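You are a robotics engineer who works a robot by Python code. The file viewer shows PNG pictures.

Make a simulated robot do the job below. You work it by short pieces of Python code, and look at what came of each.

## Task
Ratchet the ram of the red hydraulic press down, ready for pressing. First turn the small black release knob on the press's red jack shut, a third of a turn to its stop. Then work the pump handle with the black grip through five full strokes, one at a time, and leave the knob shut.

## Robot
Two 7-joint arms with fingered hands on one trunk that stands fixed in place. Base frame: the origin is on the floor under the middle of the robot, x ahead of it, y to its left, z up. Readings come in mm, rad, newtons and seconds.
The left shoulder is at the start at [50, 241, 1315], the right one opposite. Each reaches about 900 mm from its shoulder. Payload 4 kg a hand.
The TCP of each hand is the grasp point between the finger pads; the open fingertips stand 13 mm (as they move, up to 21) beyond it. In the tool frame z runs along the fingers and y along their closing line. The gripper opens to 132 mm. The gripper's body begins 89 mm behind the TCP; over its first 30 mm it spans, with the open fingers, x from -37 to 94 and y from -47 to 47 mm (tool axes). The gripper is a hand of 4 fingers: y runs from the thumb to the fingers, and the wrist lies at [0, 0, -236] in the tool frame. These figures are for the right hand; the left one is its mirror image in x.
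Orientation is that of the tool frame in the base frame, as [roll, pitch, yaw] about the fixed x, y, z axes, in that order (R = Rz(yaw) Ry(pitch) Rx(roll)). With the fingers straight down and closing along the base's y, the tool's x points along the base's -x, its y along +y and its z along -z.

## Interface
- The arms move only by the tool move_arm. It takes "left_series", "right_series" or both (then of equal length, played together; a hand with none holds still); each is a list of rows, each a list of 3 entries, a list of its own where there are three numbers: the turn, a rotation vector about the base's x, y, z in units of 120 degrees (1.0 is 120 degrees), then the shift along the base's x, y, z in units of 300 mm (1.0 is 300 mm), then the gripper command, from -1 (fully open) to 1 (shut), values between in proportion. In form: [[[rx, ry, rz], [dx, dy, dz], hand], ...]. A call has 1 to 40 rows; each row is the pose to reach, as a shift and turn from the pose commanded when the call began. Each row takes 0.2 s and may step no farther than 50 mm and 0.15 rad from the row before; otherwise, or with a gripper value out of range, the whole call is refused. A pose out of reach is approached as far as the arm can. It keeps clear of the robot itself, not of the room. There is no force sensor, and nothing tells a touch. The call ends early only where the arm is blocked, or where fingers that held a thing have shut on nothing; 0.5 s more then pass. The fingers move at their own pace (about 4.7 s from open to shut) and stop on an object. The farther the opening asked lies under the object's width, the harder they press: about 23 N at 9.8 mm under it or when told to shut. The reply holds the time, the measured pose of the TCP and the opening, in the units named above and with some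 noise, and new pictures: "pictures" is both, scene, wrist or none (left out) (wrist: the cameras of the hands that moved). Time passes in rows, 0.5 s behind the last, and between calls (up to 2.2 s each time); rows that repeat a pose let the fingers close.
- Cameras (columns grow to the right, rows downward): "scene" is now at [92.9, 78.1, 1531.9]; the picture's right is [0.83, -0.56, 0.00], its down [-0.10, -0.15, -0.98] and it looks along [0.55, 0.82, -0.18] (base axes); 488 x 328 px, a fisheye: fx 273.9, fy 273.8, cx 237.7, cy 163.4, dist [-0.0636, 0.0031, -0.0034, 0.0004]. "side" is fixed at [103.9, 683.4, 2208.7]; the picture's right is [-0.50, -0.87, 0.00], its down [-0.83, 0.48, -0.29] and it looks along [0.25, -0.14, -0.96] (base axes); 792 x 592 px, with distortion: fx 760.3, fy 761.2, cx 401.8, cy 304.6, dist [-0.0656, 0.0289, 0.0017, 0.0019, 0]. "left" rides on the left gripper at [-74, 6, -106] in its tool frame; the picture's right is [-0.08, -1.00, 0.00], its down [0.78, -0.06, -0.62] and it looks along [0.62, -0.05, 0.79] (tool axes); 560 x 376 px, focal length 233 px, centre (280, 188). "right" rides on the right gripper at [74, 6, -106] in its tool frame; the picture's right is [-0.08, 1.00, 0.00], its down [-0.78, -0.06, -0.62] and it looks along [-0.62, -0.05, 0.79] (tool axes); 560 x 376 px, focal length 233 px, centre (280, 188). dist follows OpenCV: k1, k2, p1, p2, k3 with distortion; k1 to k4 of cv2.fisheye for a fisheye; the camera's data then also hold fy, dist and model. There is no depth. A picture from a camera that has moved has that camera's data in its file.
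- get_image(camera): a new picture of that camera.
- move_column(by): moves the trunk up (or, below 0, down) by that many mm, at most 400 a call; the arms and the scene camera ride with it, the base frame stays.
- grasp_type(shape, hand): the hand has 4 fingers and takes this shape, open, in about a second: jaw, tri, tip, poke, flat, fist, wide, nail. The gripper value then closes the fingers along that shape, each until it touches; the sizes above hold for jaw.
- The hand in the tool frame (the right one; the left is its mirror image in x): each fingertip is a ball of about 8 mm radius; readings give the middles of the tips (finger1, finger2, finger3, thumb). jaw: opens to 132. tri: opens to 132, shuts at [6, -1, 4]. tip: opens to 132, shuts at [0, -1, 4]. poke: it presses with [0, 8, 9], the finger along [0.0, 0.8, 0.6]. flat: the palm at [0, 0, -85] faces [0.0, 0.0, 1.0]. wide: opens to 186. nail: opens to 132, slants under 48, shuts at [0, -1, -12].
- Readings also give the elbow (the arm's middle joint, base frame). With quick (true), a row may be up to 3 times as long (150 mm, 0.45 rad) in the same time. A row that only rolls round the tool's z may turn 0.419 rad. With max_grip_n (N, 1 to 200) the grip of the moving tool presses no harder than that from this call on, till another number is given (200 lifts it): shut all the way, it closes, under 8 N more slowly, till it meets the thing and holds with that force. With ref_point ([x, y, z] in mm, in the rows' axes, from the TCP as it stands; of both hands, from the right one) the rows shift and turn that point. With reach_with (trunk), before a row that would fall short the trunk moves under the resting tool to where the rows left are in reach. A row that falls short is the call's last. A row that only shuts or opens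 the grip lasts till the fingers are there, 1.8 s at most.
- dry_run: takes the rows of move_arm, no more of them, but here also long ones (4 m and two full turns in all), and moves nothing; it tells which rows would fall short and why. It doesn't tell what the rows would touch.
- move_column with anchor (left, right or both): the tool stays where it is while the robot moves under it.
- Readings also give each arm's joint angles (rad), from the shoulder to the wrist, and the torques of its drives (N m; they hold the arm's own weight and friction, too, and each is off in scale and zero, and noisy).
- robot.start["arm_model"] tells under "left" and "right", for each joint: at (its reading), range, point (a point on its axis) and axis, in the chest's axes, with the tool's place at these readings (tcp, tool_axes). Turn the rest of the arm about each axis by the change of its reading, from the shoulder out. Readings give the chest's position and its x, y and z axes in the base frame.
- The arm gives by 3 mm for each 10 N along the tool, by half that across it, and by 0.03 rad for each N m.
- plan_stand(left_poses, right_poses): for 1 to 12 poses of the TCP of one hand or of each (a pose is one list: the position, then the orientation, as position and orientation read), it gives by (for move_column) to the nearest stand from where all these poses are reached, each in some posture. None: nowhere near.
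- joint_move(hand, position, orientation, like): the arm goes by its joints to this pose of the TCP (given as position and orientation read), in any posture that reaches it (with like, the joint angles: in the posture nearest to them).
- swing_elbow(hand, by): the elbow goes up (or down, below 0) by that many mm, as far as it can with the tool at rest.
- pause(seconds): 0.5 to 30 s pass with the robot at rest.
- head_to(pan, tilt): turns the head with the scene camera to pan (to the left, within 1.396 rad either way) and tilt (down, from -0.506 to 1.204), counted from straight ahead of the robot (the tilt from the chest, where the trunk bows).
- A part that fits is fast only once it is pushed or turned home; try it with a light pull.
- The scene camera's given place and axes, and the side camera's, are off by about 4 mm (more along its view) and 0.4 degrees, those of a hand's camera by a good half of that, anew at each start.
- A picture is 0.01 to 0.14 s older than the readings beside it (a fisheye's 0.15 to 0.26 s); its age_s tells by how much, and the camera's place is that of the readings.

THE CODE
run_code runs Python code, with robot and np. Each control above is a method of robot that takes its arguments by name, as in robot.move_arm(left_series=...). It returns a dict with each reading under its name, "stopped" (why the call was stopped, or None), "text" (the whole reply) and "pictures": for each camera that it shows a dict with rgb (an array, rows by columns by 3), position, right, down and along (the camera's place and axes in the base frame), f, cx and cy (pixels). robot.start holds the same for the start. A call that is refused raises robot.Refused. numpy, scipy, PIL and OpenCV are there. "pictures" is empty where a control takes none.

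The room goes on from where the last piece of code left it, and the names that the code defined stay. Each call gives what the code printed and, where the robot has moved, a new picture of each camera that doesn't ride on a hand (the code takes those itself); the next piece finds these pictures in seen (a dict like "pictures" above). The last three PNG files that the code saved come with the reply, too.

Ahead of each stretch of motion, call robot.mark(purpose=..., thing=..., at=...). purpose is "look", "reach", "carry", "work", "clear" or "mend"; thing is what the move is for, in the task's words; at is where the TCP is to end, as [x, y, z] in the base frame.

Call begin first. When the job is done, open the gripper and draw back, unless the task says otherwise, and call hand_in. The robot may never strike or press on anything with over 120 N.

Request:
begin()

```text
The code runs in /workdir/runs/start0.
clock: 0.0
left_position: [382.0, 427.8, 1502.3]
left_orientation: [-3.141, 0.001, -3.142]
left_grip_width: 131.7
left_shape: jaw
left_fingertips: [[-22.5, 73.7, 5.0], [-0.1, 73.7, 4.8], [23.1, 73.9, 5.2], [-0.4, -75.5, 4.1]]
left_joint angles: [2.852, -0.14, -0.913, 1.253, 0.321, -1.801, 0.766]
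left_joint torques: [10.48, -2.98, -1.85, -5.48, -0.01, 0.03, -0.07]
left_elbow: [164.6, 214.9, 1638.4]
right_position: [318.1, 26.8, 1465.0]
right_orientation: [3.141, 0.0, -3.141]
right_grip_width: 131.8
right_shape: jaw
right_fingertips: [[23.7, 74.3, 5.6], [0.2, 73.8, 5.5], [-22.6, 74.1, 5.1], [0.3, -74.2, 3.8]]
right_joint angles: [2.693, 0.141, 1.354, 1.417, -0.476, -1.737, -0.326]
right_joint torques: [9.87, 4.21, 3.59, -5.24, 0.02, 0.1, -0.1]
right_elbow: [203.9, -260.8, 1621.1]
trunk travel left (down, up): [-326.0, 25.0]
chest position: [29.5, -0.4, 1313.8]
chest axes: [[1.0, -0.0002, -0.0005], [0.0002, 1.0, 0.0], [0.0005, 0.0, 1.0]]
head pan, tilt: [0.977, 0.18]
at 0 s; pictures: scene, side
```

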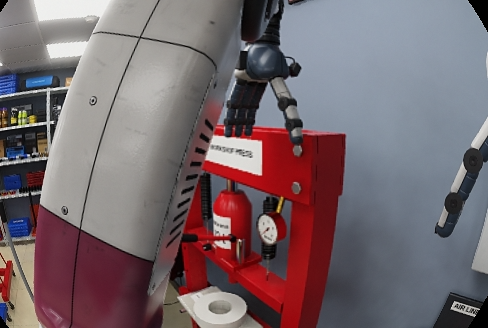

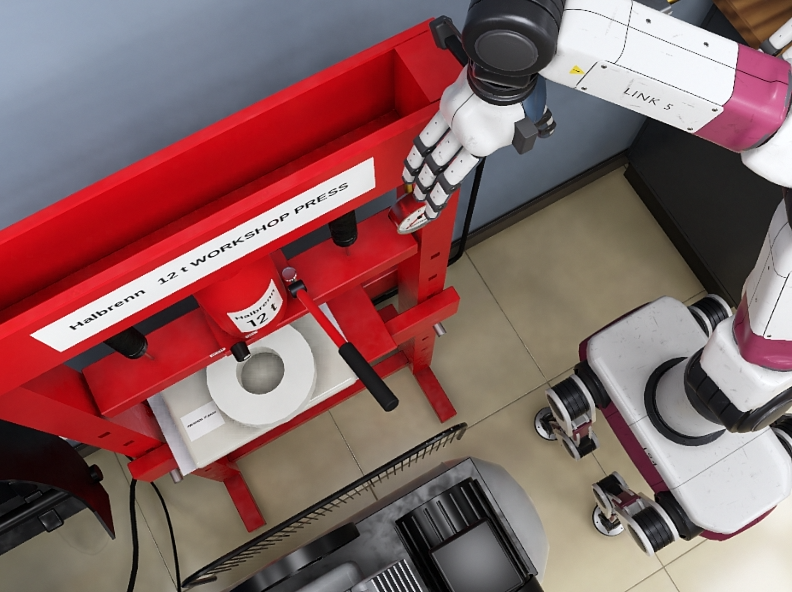

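```python
from PIL import Image
import cv2, json
print(robot.start.keys())
for k,v in robot.start.items():
    if k not in ('pictures','text'): print(k, v)
for c,p in robot.start['pictures'].items():
    print(c,{k:v for k,v in p.items() if k!='rgb'})
def save(p,name,box=None,s=2):
    im=Image.fromarray(np.asarray(p['rgb']).astype(np.uint8))
    if box: im=im.crop(box)
    im=im.resize((int(im.width*s),int(im.height*s)),Image.BICUBIC); im.save(name)
P0=robot.start['pictures']
save(P0['side'],'a.png',(160,200,440,450),4)
save(P0['scene'],'b.png',(160,150,320,328),6)
r=robot.get_image(camera='left')
print(r.keys())
L0=r['pictures']['left']
save(L0,'c.png',None,2)
print({k:v for k,v in L0.items() if k!='rgb'})
```

```text
dict_keys(['stopped', 'text', 'clock', 'left_position', 'left_orientation', 'left_grip_width', 'left_shape', 'left_fingertips', 'left_joint angles', 'left_joint torques', 'left_elbow', 'right_position', 'right_orientation', 'right_grip_width', 'right_shape', 'right_fingertips', 'right_joint angles', 'right_joint torques', 'right_elbow', 'trunk travel left (down, up)', 'chest position', 'chest axes', 'head pan, tilt', 'pictures', 'arm_model'])
stopped None
clock 0.0
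left_position [382.0, 427.8, 1502.3]
left_orientation [-3.141, 0.001, -3.142]
left_grip_width 131.7
left_shape jaw
left_fingertips [[-22.5, 73.7, 5.0], [-0.1, 73.7, 4.8], [23.1, 73.9, 5.2], [-0.4, -75.5, 4.1]]
left_joint angles [2.852, -0.14, -0.913, 1.253, 0.321, -1.801, 0.766]
left_joint torques [10.48, -2.98, -1.85, -5.48, -0.01, 0.03, -0.07]
left_elbow [164.6, 214.9, 1638.4]
right_position [318.1, 26.8, 1465.0]
right_orientation [3.141, 0.0, -3.141]
right_grip_width 131.8
right_shape jaw
right_fingertips [[23.7, 74.3, 5.6], [0.2, 73.8, 5.5], [-22.6, 74.1, 5.1], [0.3, -74.2, 3.8]]
right_joint angles [2.693, 0.141, 1.354, 1.417, -0.476, -1.737, -0.326]
right_joint torques [9.87, 4.21, 3.59, -5.24, 0.02, 0.1, -0.1]
right_elbow [203.9, -260.8, 1621.1]
trunk travel left (down, up) [-326.0, 25.0]
chest position [29.5, -0.4, 1313.8]
chest axes [[1.0, -0.0002, -0.0005], [0.0002, 1.0, 0.0], [0.0005, 0.0, 1.0]]
head pan, tilt [0.977, 0.18]
arm_model {'left': {'at': [2.85239, -0.1398, -0.91228, 1.25367, 0.32201, -1.8017, 0.76637], 'range': [[-1.15192, 2.96706], [-0.40143, 2.56563], [-2.56563, 2.56563], [0.03491, 2.51327], [-2.86234, 2.86234], [-2.00713, 2.00713], [-3.00197, 3.00197]], 'point': [[20.0, 170.2, 0.0], [20.0, 241.2, 0.0], [49.1, 226.8, 97.7], [135.7, 217.2, 323.6], [206.5, 276.7, 375.1], [351.9, 427.7, 424.8], [352.0, 427.7, 369.8]], 'axis': [[0.0, -1.0, 0.0], [-0.9585, 0.0, 0.2852], [-0.2824, 0.1394, -0.9491], [-0.7337, 0.606, 0.3073], [-0.6752, -0.7006, -0.2306], [0.7199, -0.6941, 0.0007], [-0.0017, -0.0008, 1.0]], 'slides': [False, False, False, False, False, False, False], 'tcp': [352.3, 427.8, 188.4], 'tool_axes': [[-1.0, 0.0007, -0.0017], [0.0007, 1.0, 0.0008], [0.0017, 0.0008, -1.0]]}, 'right': {'at': [2.69287, 0.14067, 1.35368, 1.41651, -0.4756, -1.7373, -0.32638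], 'range': [[-1.15192, 2.96706], [-0.40143, 2.56563], [-2.56563, 2.56563], [0.03491, 2.51327], [-2.86234, 2.86234], [-2.00713, 2.00713], [-3.00197, 3.00197]], 'point': [[20.0, -170.2, 0.0], [20.0, -241.2, 0.0], [64.2, -255.6, 91.8], [175.1, -259.9, 307.1], [218.9, -174.0, 350.6], [287.1, 27.2, 386.5], [287.2, 27.2, 331.5]], 'axis': [[0.0, -1.0, 0.0], [0.901, 0.0, -0.4338], [0.4295, -0.1402, 0.8921], [-0.8667, 0.2133, 0.4509], [0.3165, 0.9339, 0.1666], [0.9471, -0.3211, 0.0007], [0.001, 0.0006, -1.0]], 'slides': [False, False, False, False, False, False, False], 'tcp': [287.3, 27.3, 150.2], 'tool_axes': [[-1.0, 0.0006, -0.001], [0.0006, 1.0, 0.0006], [0.001, 0.0006, -1.0]]}}
scene {'position': array([  92.9,   78.1, 1531.9]), 'right': array([ 0.8288, -0.5595,  0.    ]), 'down': array([-0.1004, -0.1488, -0.9838]), 'along': array([ 0.5504,  0.8154, -0.1795]), 'f': 273.9, 'cx': 237.7, 'cy': 163.4, 'fy': 273.8, 'dist': array([-0.0636,  0.0031, -0.0034,  0.0004]), 'model': 'fisheye', 'age_s': 0.194}
right {'position': array([ 244.2,   32.7, 1570.6]), 'right': array([0.0781, 0.9969, 0.0013]), 'down': array([ 0.7843, -0.0622,  0.6172]), 'along': array([ 0.6153, -0.0472, -0.7869]), 'f': 233.1, 'cx': 280.0, 'cy': 188.0, 'age_s': 0.051}
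left {'position': array([ 455.5,  433.9, 1610.6]), 'right': array([ 0.077 , -0.9971, -0.0019]), 'down': array([-0.786 , -0.0619,  0.6151]), 'along': array([-0.6133, -0.0459, -0.7885]), 'f': 233.1, 'cx': 280.0, 'cy': 188.0, 'age_s': 0.052}
side {'position': array([ 103.9,  683.4, 2208.7]), 'right': array([-0.4987, -0.8668,  0.    ]), 'down': array([-0.8304,  0.4777, -0.2868]), 'along': array([ 0.2486, -0.143 , -0.958 ]), 'f': 760.3, 'cx': 401.8, 'cy': 304.6, 'fy': 761.2, 'dist': array([-0.0656,  0.0289,  0.0017,  0.0019,  0.    ]), 'model': 'radial', 'age_s': 0.083}
dict_keys(['stopped', 'text', 'taken', 'pictures'])
{'position': array([ 455.5,  433.9, 1610.6]), 'right': array([ 0.077 , -0.9971, -0.0019]), 'down': array([-0.786 , -0.0619,  0.6151]), 'along': array([-0.6133, -0.0459, -0.7885]), 'f': 233.1, 'cx': 280.0, 'cy': 188.0, 'age_s': 0.052}
at 0 s; pictures: a.png, b.png, c.png
```

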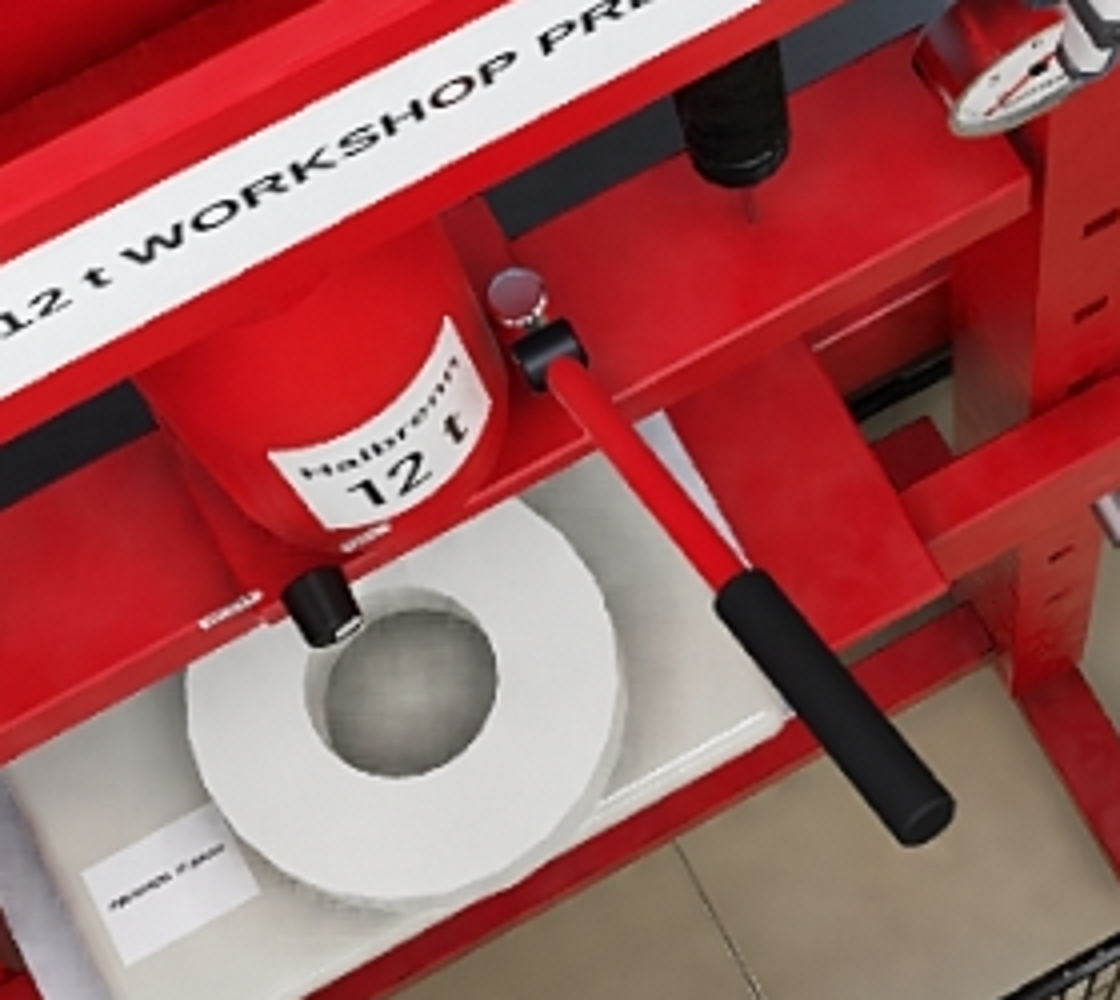

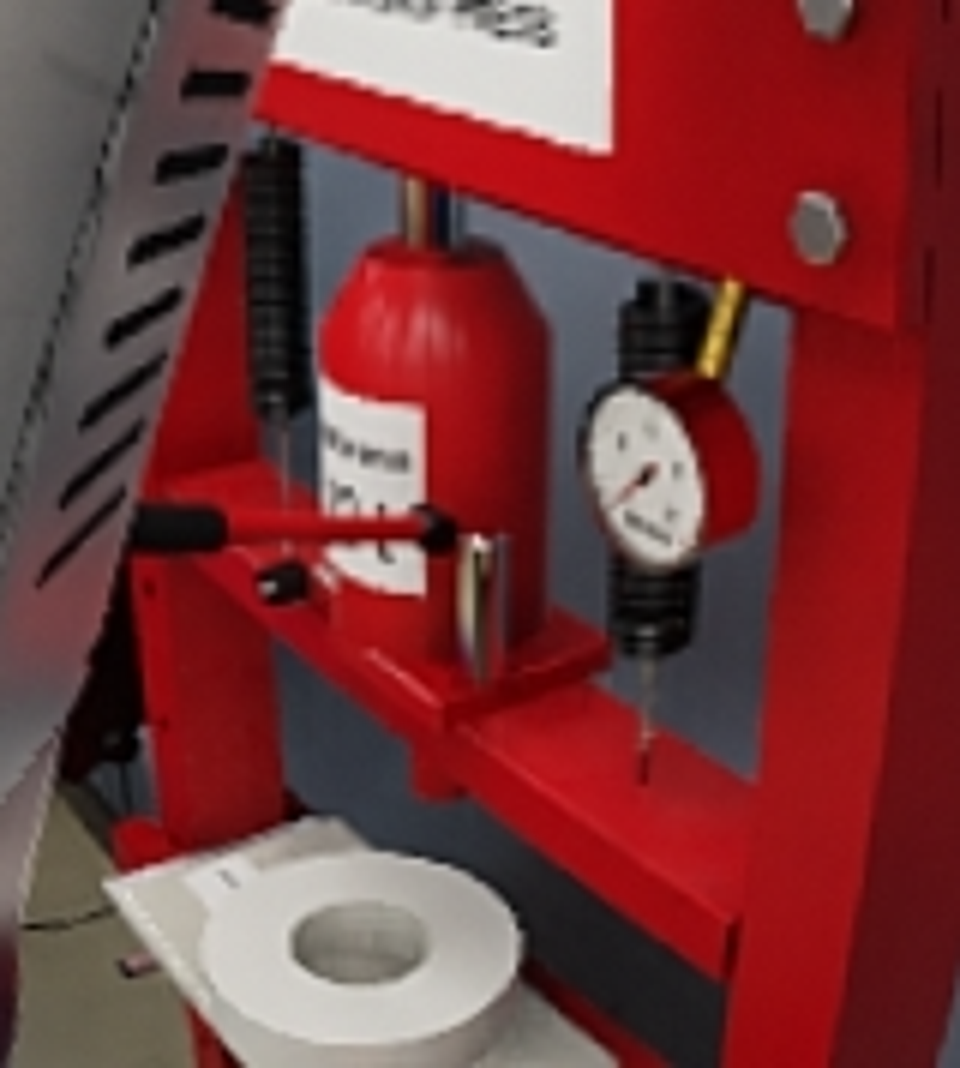

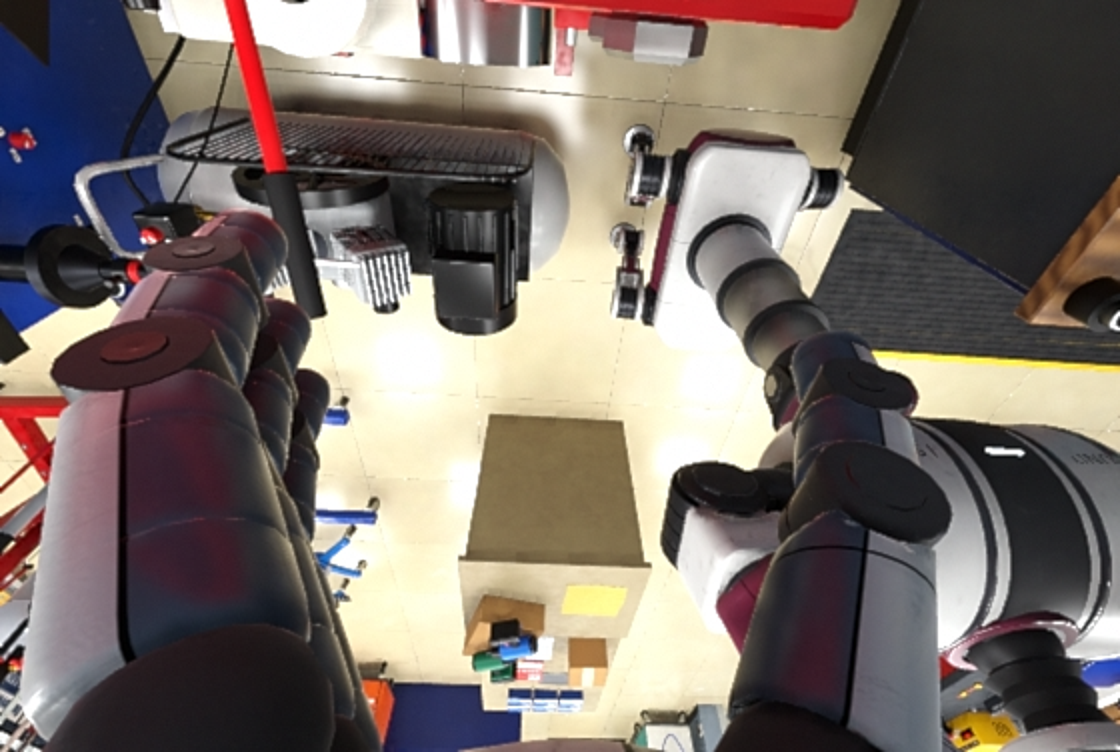

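```python
from scipy.spatial.transform import Rotation as Rot
def KK(p): return np.array([[p['f'],0,p['cx']],[0,p.get('fy',p['f']),p['cy']],[0,0,1.]])
def CR(p): return np.array([p['right'],p['down'],p['along']],float).T
def ray(p,uv):
    pt=np.array([[uv]],float); K=KK(p)
    if p.get('model')=='fisheye': n=cv2.fisheye.undistortPoints(pt,K,np.array(p['dist'],float))[0,0]
    elif 'dist' in p and p['dist'] is not None: n=cv2.undistortPoints(pt,K,np.array(p['dist'],float))[0,0]
    else: n=np.array([(uv[0]-p['cx'])/p['f'],(uv[1]-p['cy'])/p['f']])
    d=CR(p)@np.array([n[0],n[1],1]); return np.array(p['position'],float),d/np.linalg.norm(d)
def proj(p,X):
    X=np.atleast_2d(np.array(X,float)); c=(X-np.array(p['position']))@CR(p); K=KK(p)
    if p.get('model')=='fisheye': return cv2.fisheye.projectPoints(c[None],np.zeros(3),np.zeros(3),K,np.array(p['dist'],float))[0][0]
    d=np.array(p['dist'],float) if p.get('dist') is not None else np.zeros(5)
    return cv2.projectPoints(c,np.zeros(3),np.zeros(3),K,d)[0][:,0]
def tri(*obs):
    A=np.zeros((3,3));b=np.zeros(3);rs=[]
    for p,uv in obs:
        o,d=ray(p,uv);M=np.eye(3)-np.outer(d,d);A+=M;b+=M@o;rs.append((o,M))
    X=np.linalg.solve(A,b)
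    return X.round(1),[round(float(np.linalg.norm(M@(X-o))),1) for o,M in rs]
def onplane(p,uv,ax,val):
    o,d=ray(p,uv); return (o+d*(val-o[ax])/d[ax]).round(1)
np.set_printoptions(suppress=True,precision=3,linewidth=160)
S=P0['side'];C=P0['scene']
a=lambda x,y:(160+(x+.5)/4-.5,200+(y+.5)/4-.5)
b=lambda x,y:(160+(x+.5)/6-.5,150+(y+.5)/6-.5)
c=lambda x,y:((x+.5)/2-.5,(y+.5)/2-.5)
print('knob',tri((S,a(322,606)),(C,b(282,584))))
print('pivot',tri((S,a(549,353)),(C,b(435,528))))
print('grip start',tri((S,a(742,588)),(C,b(225,527)),(L0,c(277,172))))
print('grip end',tri((S,a(927,820)),(L0,c(314,315))))
print('piston top',tri((S,a(517,292)),(C,b(485,540))))
print('gauge',tri((S,a(1040,68)),(C,b(648,474))))
print('ring',tri((S,a(402,682)),(C,b(360,942))))
# averaged pictures
def avg(cam,n=6):
    ps=[robot.get_image(camera=cam)['pictures'][cam] for i in range(n)]
    p=dict(ps[0]); p['rgb']=np.mean([q['rgb'] for q in ps],0)
    for k in ('position','right','down','along'): p[k]=np.mean([q[k] for q in ps],0)
    return p
Sa=avg('side');Ca=avg('scene')
save(Sa,'a.png',(200,320,280,380),12)
save(Ca,'b.png',(190,225,250,275),16)
R0=robot.get_image(camera='right')['pictures']['right']; save(R0,'c.png')
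```

```text
knob (array([ 439.4,  763. , 1127.4]), [1.6, 1.6])
pivot (array([ 459. ,  647.8, 1202.6]), [0.0, 0.0])
grip start (array([ 345.2,  634.2, 1239.8]), [3.5, 3.3, 5.0])
grip end (array([ 242.2,  621. , 1275.8]), [2.0, 2.0])
piston top (array([ 488.1,  647.3, 1189.2]), [1.6, 1.6])
gauge (array([ 430.4,  469.1, 1302.4]), [0.2, 0.2])
ring (array([477.1, 766.7, 851.3]), [0.0, 0.0])
at 0 s; pictures: a.png, b.png, c.png
```

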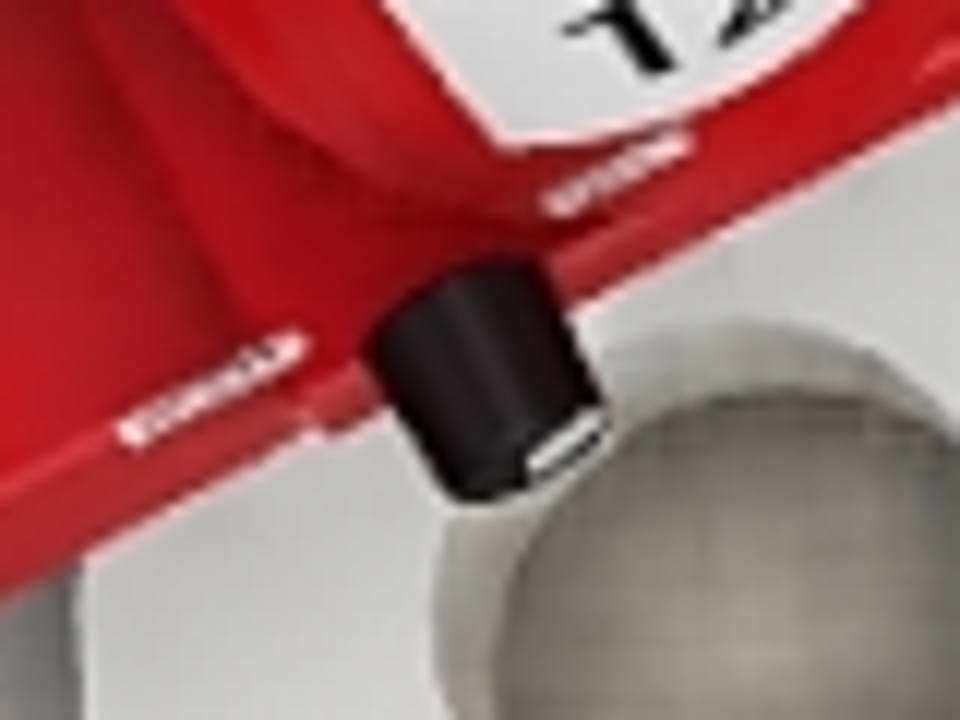

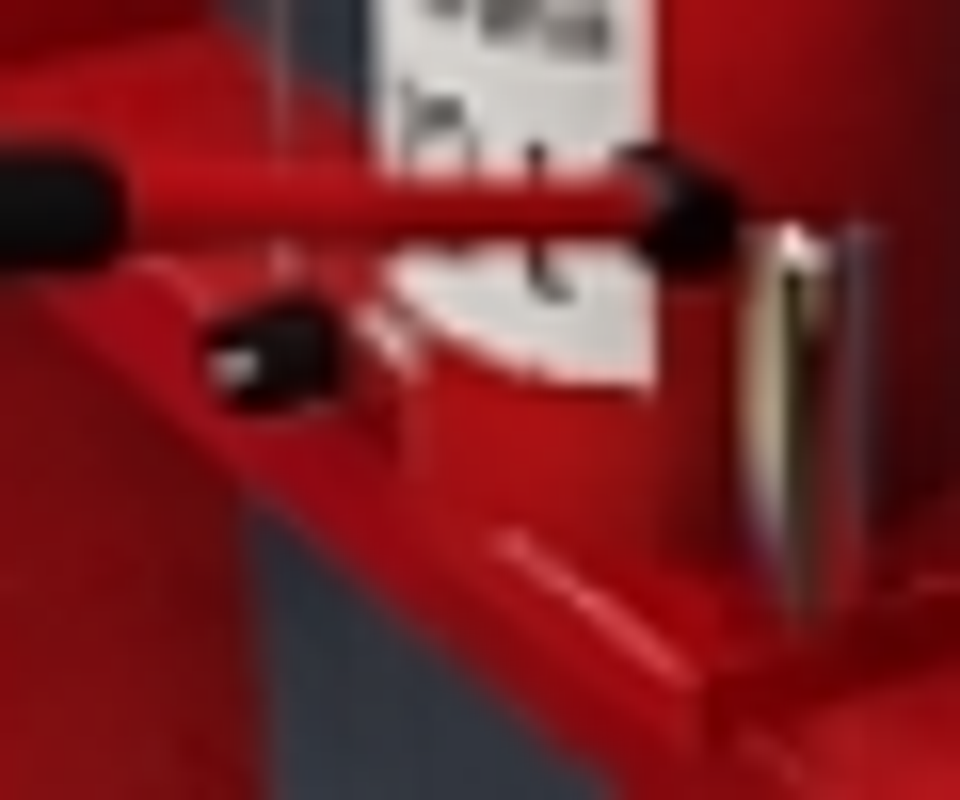

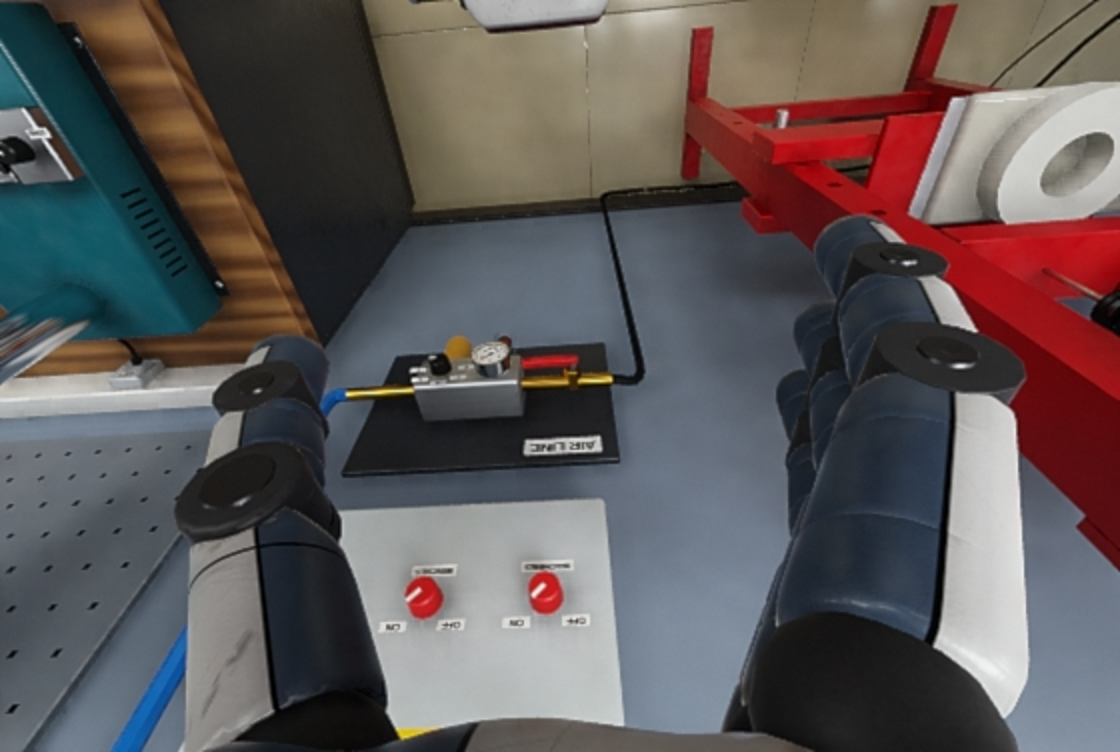

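```python
def hd(p,u,v,z):
    A=onplane(p,u,2,z);B=onplane(p,v,2,z);d=B-A
    return A,B,np.degrees(np.arctan2(d[0],-d[1]))
print(hd(S,(60,351),(375,188),1400)); print(hd(S,(31,334),(373,157),1480))
print(hd(S,a(0,742),a(1028,178),1100))
print('label br',tri((S,(375,188)),(C,b(612,153))))
print('label tr',tri((S,(373,157)),(C,(262,141))))
print('carriage corner',tri((S,a(1028,178)),(C,b(727,918))))
print('plate corner',tri((S,(197,470)),(C,b(103,880))))
a2=lambda x,y:(200+(x+.5)/12-.5,320+(y+.5)/12-.5)
b2=lambda x,y:(190+(x+.5)/16-.5,225+(y+.5)/16-.5)
print('pointer',tri((Sa,a2(565,445)),(Ca,b2(235,365))))
print('knob c',tri((Sa,a2(487,378)),(Ca,b2(272,355))))
print('right label',tri((Sa,a2(617,175)),(Ca,b2(390,342))))
for q in [(362,345),(545,265),(445,490),(610,415),(120,440),(305,340),(545,210),(690,142)]: print(q,onplane(Sa,a2(*q),2,1127))
AM=robot.start['arm_model']['left']
def fk(q,chest=None,axes=None):
    pts=np.array(AM['point'],float);ax=np.array(AM['axis'],float);ax/=np.linalg.norm(ax,axis=1)[:,None]
    tcp=np.array(AM['tcp'],float);T=np.array(AM['tool_axes'],float).T
    for i in range(7):
        Rm=Rot.from_rotvec(ax[i]*(q[i]-AM['at'][i])).as_matrix();o=pts[i].copy()
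        pts[i+1:]=(pts[i+1:]-o)@Rm.T+o;ax[i+1:]=ax[i+1:]@Rm.T;tcp=Rm@(tcp-o)+o;T=Rm@T
    ch=np.array(robot.start['chest position'] if chest is None else chest)
    A=np.array(robot.start['chest axes'] if axes is None else axes).T
    return pts@A.T+ch,ax@A.T,A@tcp+ch,A@T
print(fk(robot.start['left_joint angles']))
save(Sa,'a.png',None,2);save(Ca,'b.png',None,3)
```

```text
(array([ 456.3,  917.1, 1400. ]), array([ 452.3,  519.1, 1400. ]), np.float64(-0.5758175932449805))
(array([ 452.7,  913.2, 1480. ]), array([ 450.6,  519.5, 1480. ]), np.float64(-0.30561340077350885))
(array([ 463.3,  892.4, 1100. ]), array([ 465.4,  448.8, 1100. ]), np.float64(0.27123588404507903))
label br (array([ 451.5,  519.4, 1403.1]), [0.5, 0.5])
label tr (array([ 452. ,  518.9, 1476.2]), [0.4, 0.4])
carriage corner (array([ 467.5,  447.5, 1094.9]), [0.5, 0.5])
plate corner (array([380.2, 953.3, 811.1]), [0.8, 0.8])
pointer (array([ 427.3,  757.8, 1131.1]), [0.5, 0.5])
knob c (array([ 439.3,  762.9, 1128.2]), [1.7, 1.7])
right label (array([ 451. ,  736.9, 1139.5]), [1.1, 1.1])
(362, 345) [ 452.7  774.  1127. ]
(545, 265) [ 450.5  750.  1127. ]
(445, 490) [ 431.4  773.2 1127. ]
(610, 415) [ 429.7  751.4 1127. ]
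(120, 440) [ 456.8  805.1 1127. ]
(305, 340) [ 456.7  779.8 1127. ]
(545, 210) [ 456.7  746.8 1127. ]
(690, 142) [ 455.5  727.5 1127. ]
(array([[  49.534,  169.796, 1313.79 ],
       [  49.548,  240.796, 1313.79 ],
       [  78.731,  226.37 , 1411.461],
       [ 165.514,  216.717, 1637.289],
       [ 236.321,  276.187, 1688.815],
       [ 381.706,  427.175, 1738.593],
       [ 381.773,  427.289, 1683.593]]), array([[-0.   , -1.   ,  0.   ],
       [-0.958,  0.   ,  0.286],
       [-0.283,  0.14 , -0.949],
       [-0.734,  0.606,  0.308],
       [-0.675, -0.701, -0.231],
       [ 0.72 , -0.694, -0.001],
       [-0.001, -0.003,  1.   ]]), array([ 381.963,  427.765, 1502.193]), array([[-1.   ,  0.001,  0.001],
       [ 0.001,  1.   ,  0.003],
       [-0.001,  0.003, -1.   ]]))
at 0 s; pictures: a.png, b.png
```

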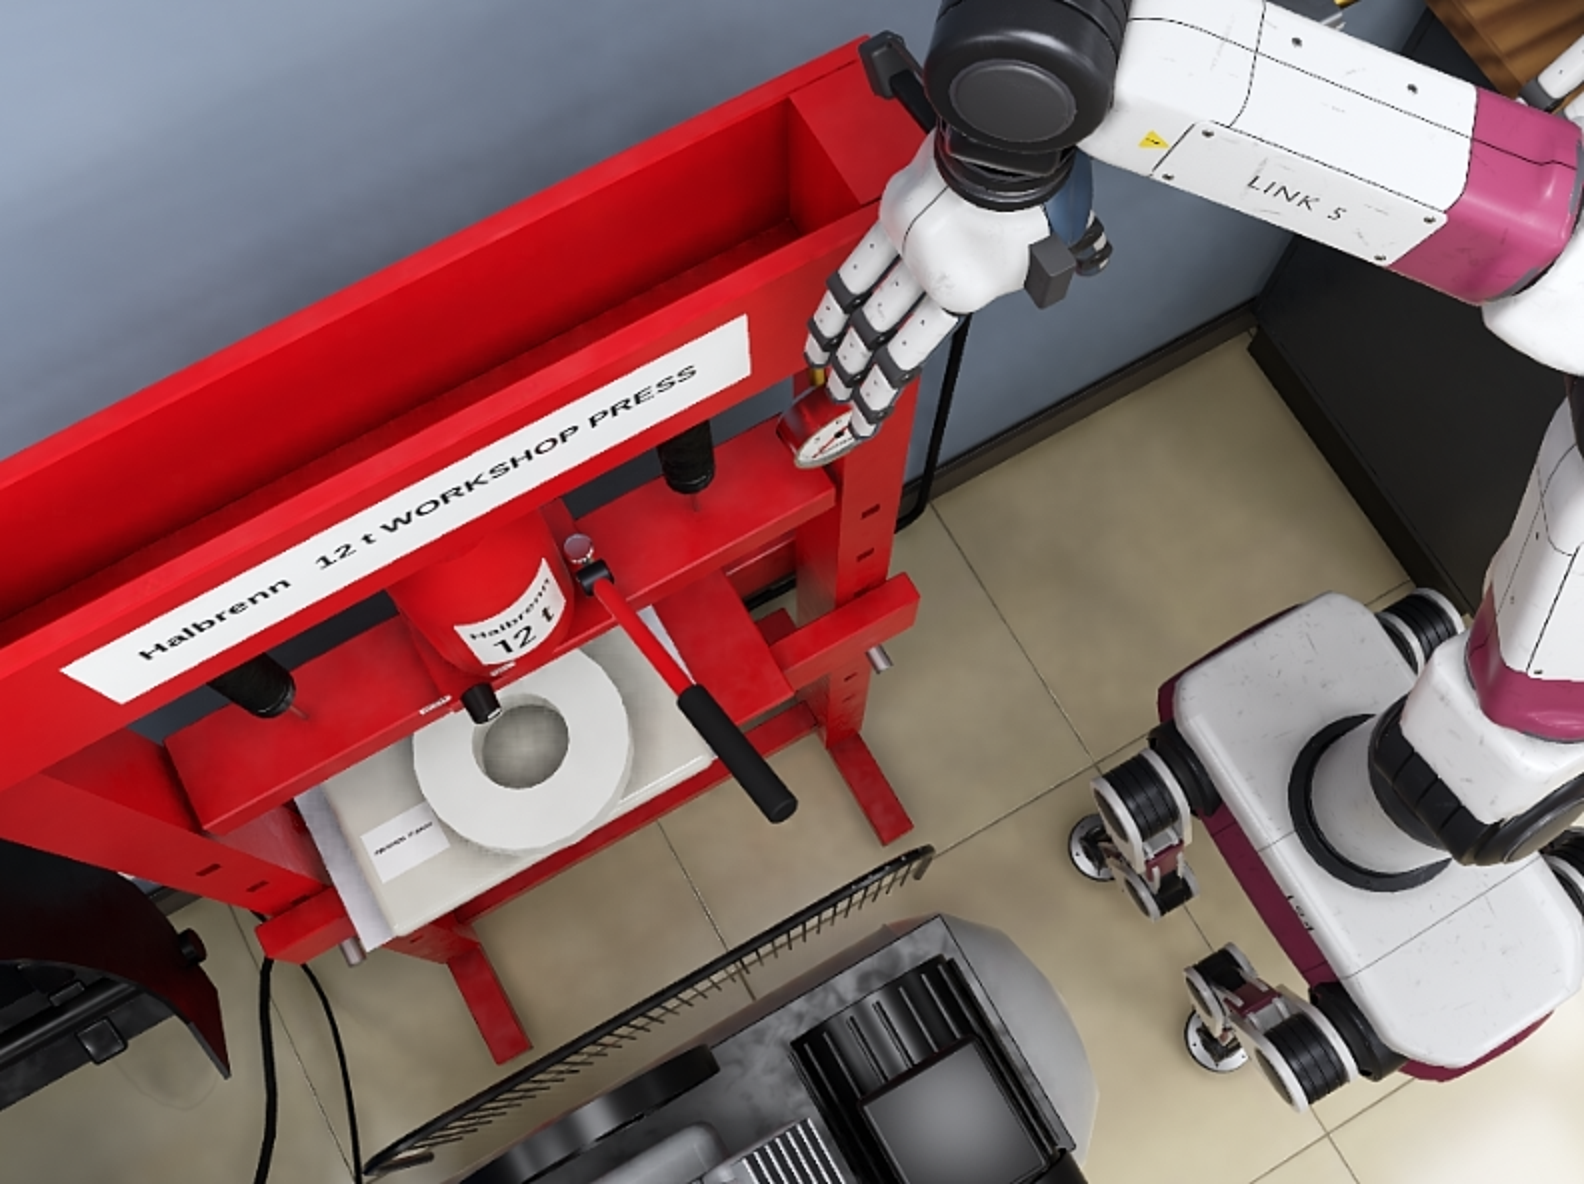

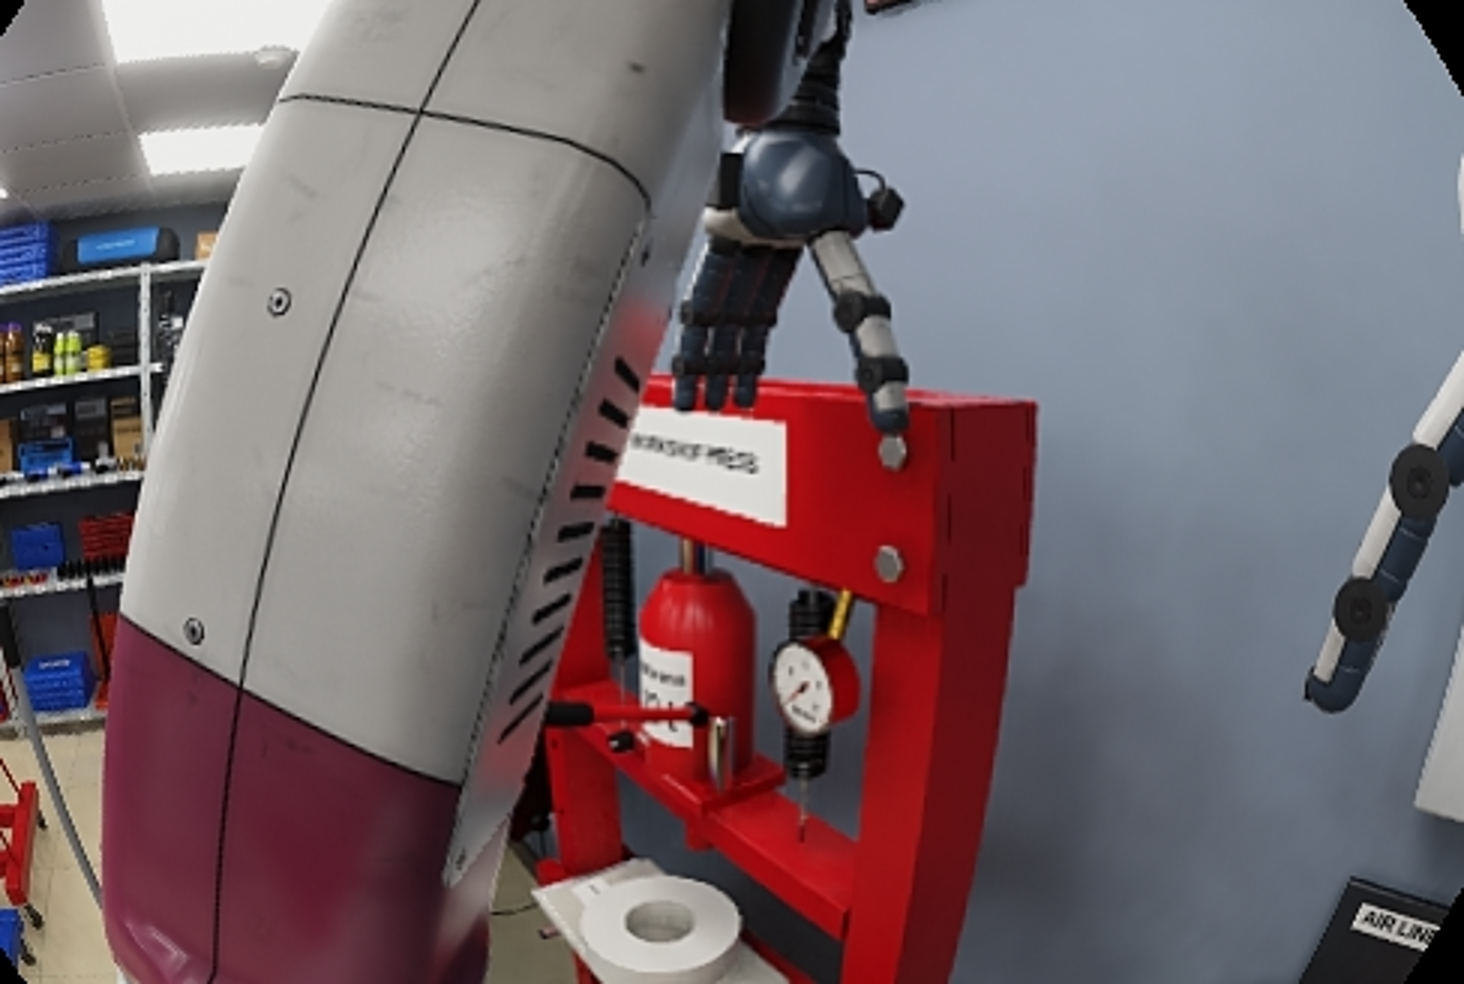

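```python
from scipy.spatial.transform import Slerp
from scipy.optimize import least_squares
def Rof(r): return Rot.from_euler('xyz',r['left_orientation'])
def g_of(w): return float(np.clip(1-2*w/132,-1,1))
def rows_from(p0,R0,ps,Rs,gs):
    return [[((R*R0.inv()).as_rotvec()/np.radians(120)).tolist(),((np.array(p)-p0)/300).tolist(),float(g)] for p,R,g in zip(ps,Rs,gs)]
def bez(P,t):
    P=[np.array(x,float) for x in P]
    while len(P)>1: P=[(1-t)*P[i]+t*P[i+1] for i in range(len(P)-1)]
    return P[0]
Rmid=Rot.from_matrix(np.array([[0,0,-1],[0,1,0],[1,0,0]],float).T)
Rk=lambda deg: Rot.from_rotvec([np.radians(deg),0,0])*Rmid
lo,hi=np.array(AM['range']).T
def ik(p,R,q0,w=0.5,elb=None):
    def f(q):
        pts,ax,t,T=fk(q)
        e=[t-p,300*Rot.from_matrix(T@R.as_matrix().T).as_rotvec(),w*(q-q0)]
        if elb is not None: e.append(0.02*(pts[3]-elb))
        return np.concatenate(e)
    s=least_squares(f,np.clip(q0,lo+1e-3,hi-1e-3),bounds=(lo,hi))
    return s.x,np.linalg.norm(f(s.x)[:6]),fk(s.x)[0][3]
p0=np.array(robot.start['left_position']);Rs0=Rof(robot.start)
pre=np.array([345,763,1128.])
N=26
ts=[(lambda u:0.5*u+0.5*(3*u*u-2*u**3))((i+1)/N) for i in range(N)]
ps=[bez([p0,[270,600,1500],[260,850,1380],pre],t) for t in ts]
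sl=Slerp([0,1],Rot.concatenate([Rs0,Rk(60)]))
Rs=[sl(t) for t in ts]
gs=[-1+(g_of(56)+1)*min(1,t*1.4) for t in ts]
rows=rows_from(p0,Rs0,ps,Rs,gs)
d=robot.dry_run(left_series=rows);print(d)
q=np.array(robot.start['left_joint angles'])
for p,R in zip(ps,Rs):
    q,e,el=ik(p,R,q);print(p.round(),q.round(2),round(e,1),el.round(),fk(q)[0][5].round())
print(robot.plan_stand(left_poses=[[433,763,1128]+Rk(x).as_euler('xyz').tolist() for x in (60,20,-20,-60)]))
```

```text
{'stopped': None, 'text': 'every row is in reach\nleft fingertips at the last pose, as now bent (base frame): [[350.0, 780.0, 1205.0], [350.0, 800.0, 1193.0], [350.0, 820.0, 1182.0], [350.0, 725.0, 1063.0]]', 'every row is in reach': '', 'left fingertips at the last pose, as now bent (base frame)': [[350.0, 780.0, 1205.0], [350.0, 800.0, 1193.0], [350.0, 820.0, 1182.0], [350.0, 725.0, 1063.0]], 'pictures': {}}
[ 375.  439. 1502.] [ 2.88 -0.14 -0.92  1.29  0.31 -1.76  0.73] 0.0 [ 156.  218. 1641.] [ 368.  435. 1738.]
[ 367.  452. 1501.] [ 2.91 -0.13 -0.93  1.33  0.3  -1.7   0.68] 0.0 [ 145.  220. 1644.] [ 351.  444. 1737.]
[ 358.  468. 1500.] [ 2.95 -0.13 -0.94  1.37  0.28 -1.64  0.63] 0.0 [ 133.  222. 1648.] [ 332.  455. 1734.]
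[ 349.  486. 1497.] [ 2.97 -0.13 -0.99  1.41  0.3  -1.57  0.54] 0.0 [ 126.  222. 1649.] [ 312.  467. 1730.]
[ 340.  506. 1494.] [ 2.97 -0.14 -1.06  1.46  0.35 -1.51  0.43] 0.0 [ 124.  221. 1650.] [ 290.  482. 1724.]
[ 331.  528. 1489.] [ 2.97 -0.13 -1.14  1.5   0.4  -1.45  0.31] 0.0 [ 122.  222. 1650.] [ 268.  498. 1715.]
[ 322.  550. 1483.] [ 2.97 -0.12 -1.2   1.54  0.46 -1.38  0.19] 0.0 [ 120.  228. 1651.] [ 245.  515. 1704.]
[ 314.  574. 1475.] [ 2.97 -0.1  -1.26  1.58  0.53 -1.31  0.06] 0.0 [ 119.  236. 1651.] [ 223.  535. 1690.]
[ 307.  599. 1465.] [ 2.97 -0.06 -1.32  1.62  0.61 -1.25 -0.09] 0.0 [ 117.  249. 1652.] [ 201.  555. 1672.]
[ 301.  623. 1454.] [ 2.97 -0.02 -1.37  1.65  0.7  -1.19 -0.24] 0.0 [ 115.  264. 1651.] [ 180.  576. 1652.]
[ 296.  647. 1441.] [ 2.97  0.04 -1.41  1.67  0.8  -1.15 -0.4 ] 0.0 [ 114.  284. 1650.] [ 160.  598. 1628.]
[ 292.  671. 1426.] [ 2.97  0.1  -1.45  1.69  0.92 -1.12 -0.57] 0.0 [ 112.  306. 1646.] [ 142.  620. 1601.]
[ 290.  693. 1409.] [ 2.97  0.18 -1.48  1.7   1.03 -1.11 -0.74] 0.0 [ 110.  331. 1641.] [ 126.  641. 1572.]
[ 289.  713. 1390.] [ 2.97  0.26 -1.51  1.7   1.15 -1.11 -0.91] 0.0 [ 108.  357. 1633.] [ 113.  662. 1540.]
[ 289.  731. 1370.] [ 2.97  0.34 -1.52  1.69  1.26 -1.13 -1.07] 0.0 [ 106.  385. 1622.] [ 102.  681. 1505.]
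[ 291.  746. 1348.] [ 2.97  0.43 -1.53  1.68  1.35 -1.16 -1.22] 0.0 [ 103.  413. 1608.] [  93.  699. 1469.]
[ 293.  759. 1325.] [ 2.97  0.53 -1.52  1.66  1.44 -1.2  -1.36] 0.0 [ 100.  440. 1591.] [  87.  715. 1431.]
[ 297.  769. 1302.] [ 2.97  0.62 -1.52  1.64  1.51 -1.24 -1.49] 0.0 [  97.  465. 1571.] [  83.  729. 1393.]
[ 302.  775. 1278.] [ 2.97  0.72 -1.5   1.61  1.56 -1.28 -1.6 ] 0.0 [  93.  489. 1549.] [  81.  740. 1354.]
[ 308.  779. 1253.] [ 2.97  0.81 -1.48  1.57  1.6  -1.32 -1.7 ] 0.0 [  90.  510. 1525.] [  82.  749. 1316.]
[ 314.  781. 1229.] [ 2.97  0.9  -1.45  1.53  1.62 -1.36 -1.79] 0.0 [  86.  528. 1500.] [  84.  756. 1278.]
[ 321.  780. 1206.] [ 2.97  0.99 -1.42  1.49  1.64 -1.39 -1.87] 0.0 [  83.  543. 1475.] [  88.  761. 1243.]
[ 327.  777. 1183.] [ 2.97  1.07 -1.39  1.45  1.64 -1.41 -1.94] 0.0 [  79.  556. 1450.] [  93.  763. 1209.]
[ 334.  773. 1163.] [ 2.97  1.14 -1.36  1.41  1.63 -1.43 -2.  ] 0.0 [  76.  565. 1426.] [  98.  764. 1178.]
[ 340.  768. 1144.] [ 2.97  1.21 -1.33  1.37  1.61 -1.44 -2.05] 0.0 [  73.  573. 1404.] [ 103.  764. 1151.]
[ 345.  763. 1128.] [ 2.97  1.27 -1.29  1.33  1.59 -1.45 -2.09] 0.0 [  70.  577. 1384.] [ 109.  763. 1128.]
{'stopped': None, 'text': 'by: -200.0', 'by': -200.0, 'pictures': {}}
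at 0 s; pictures: scene, side
```

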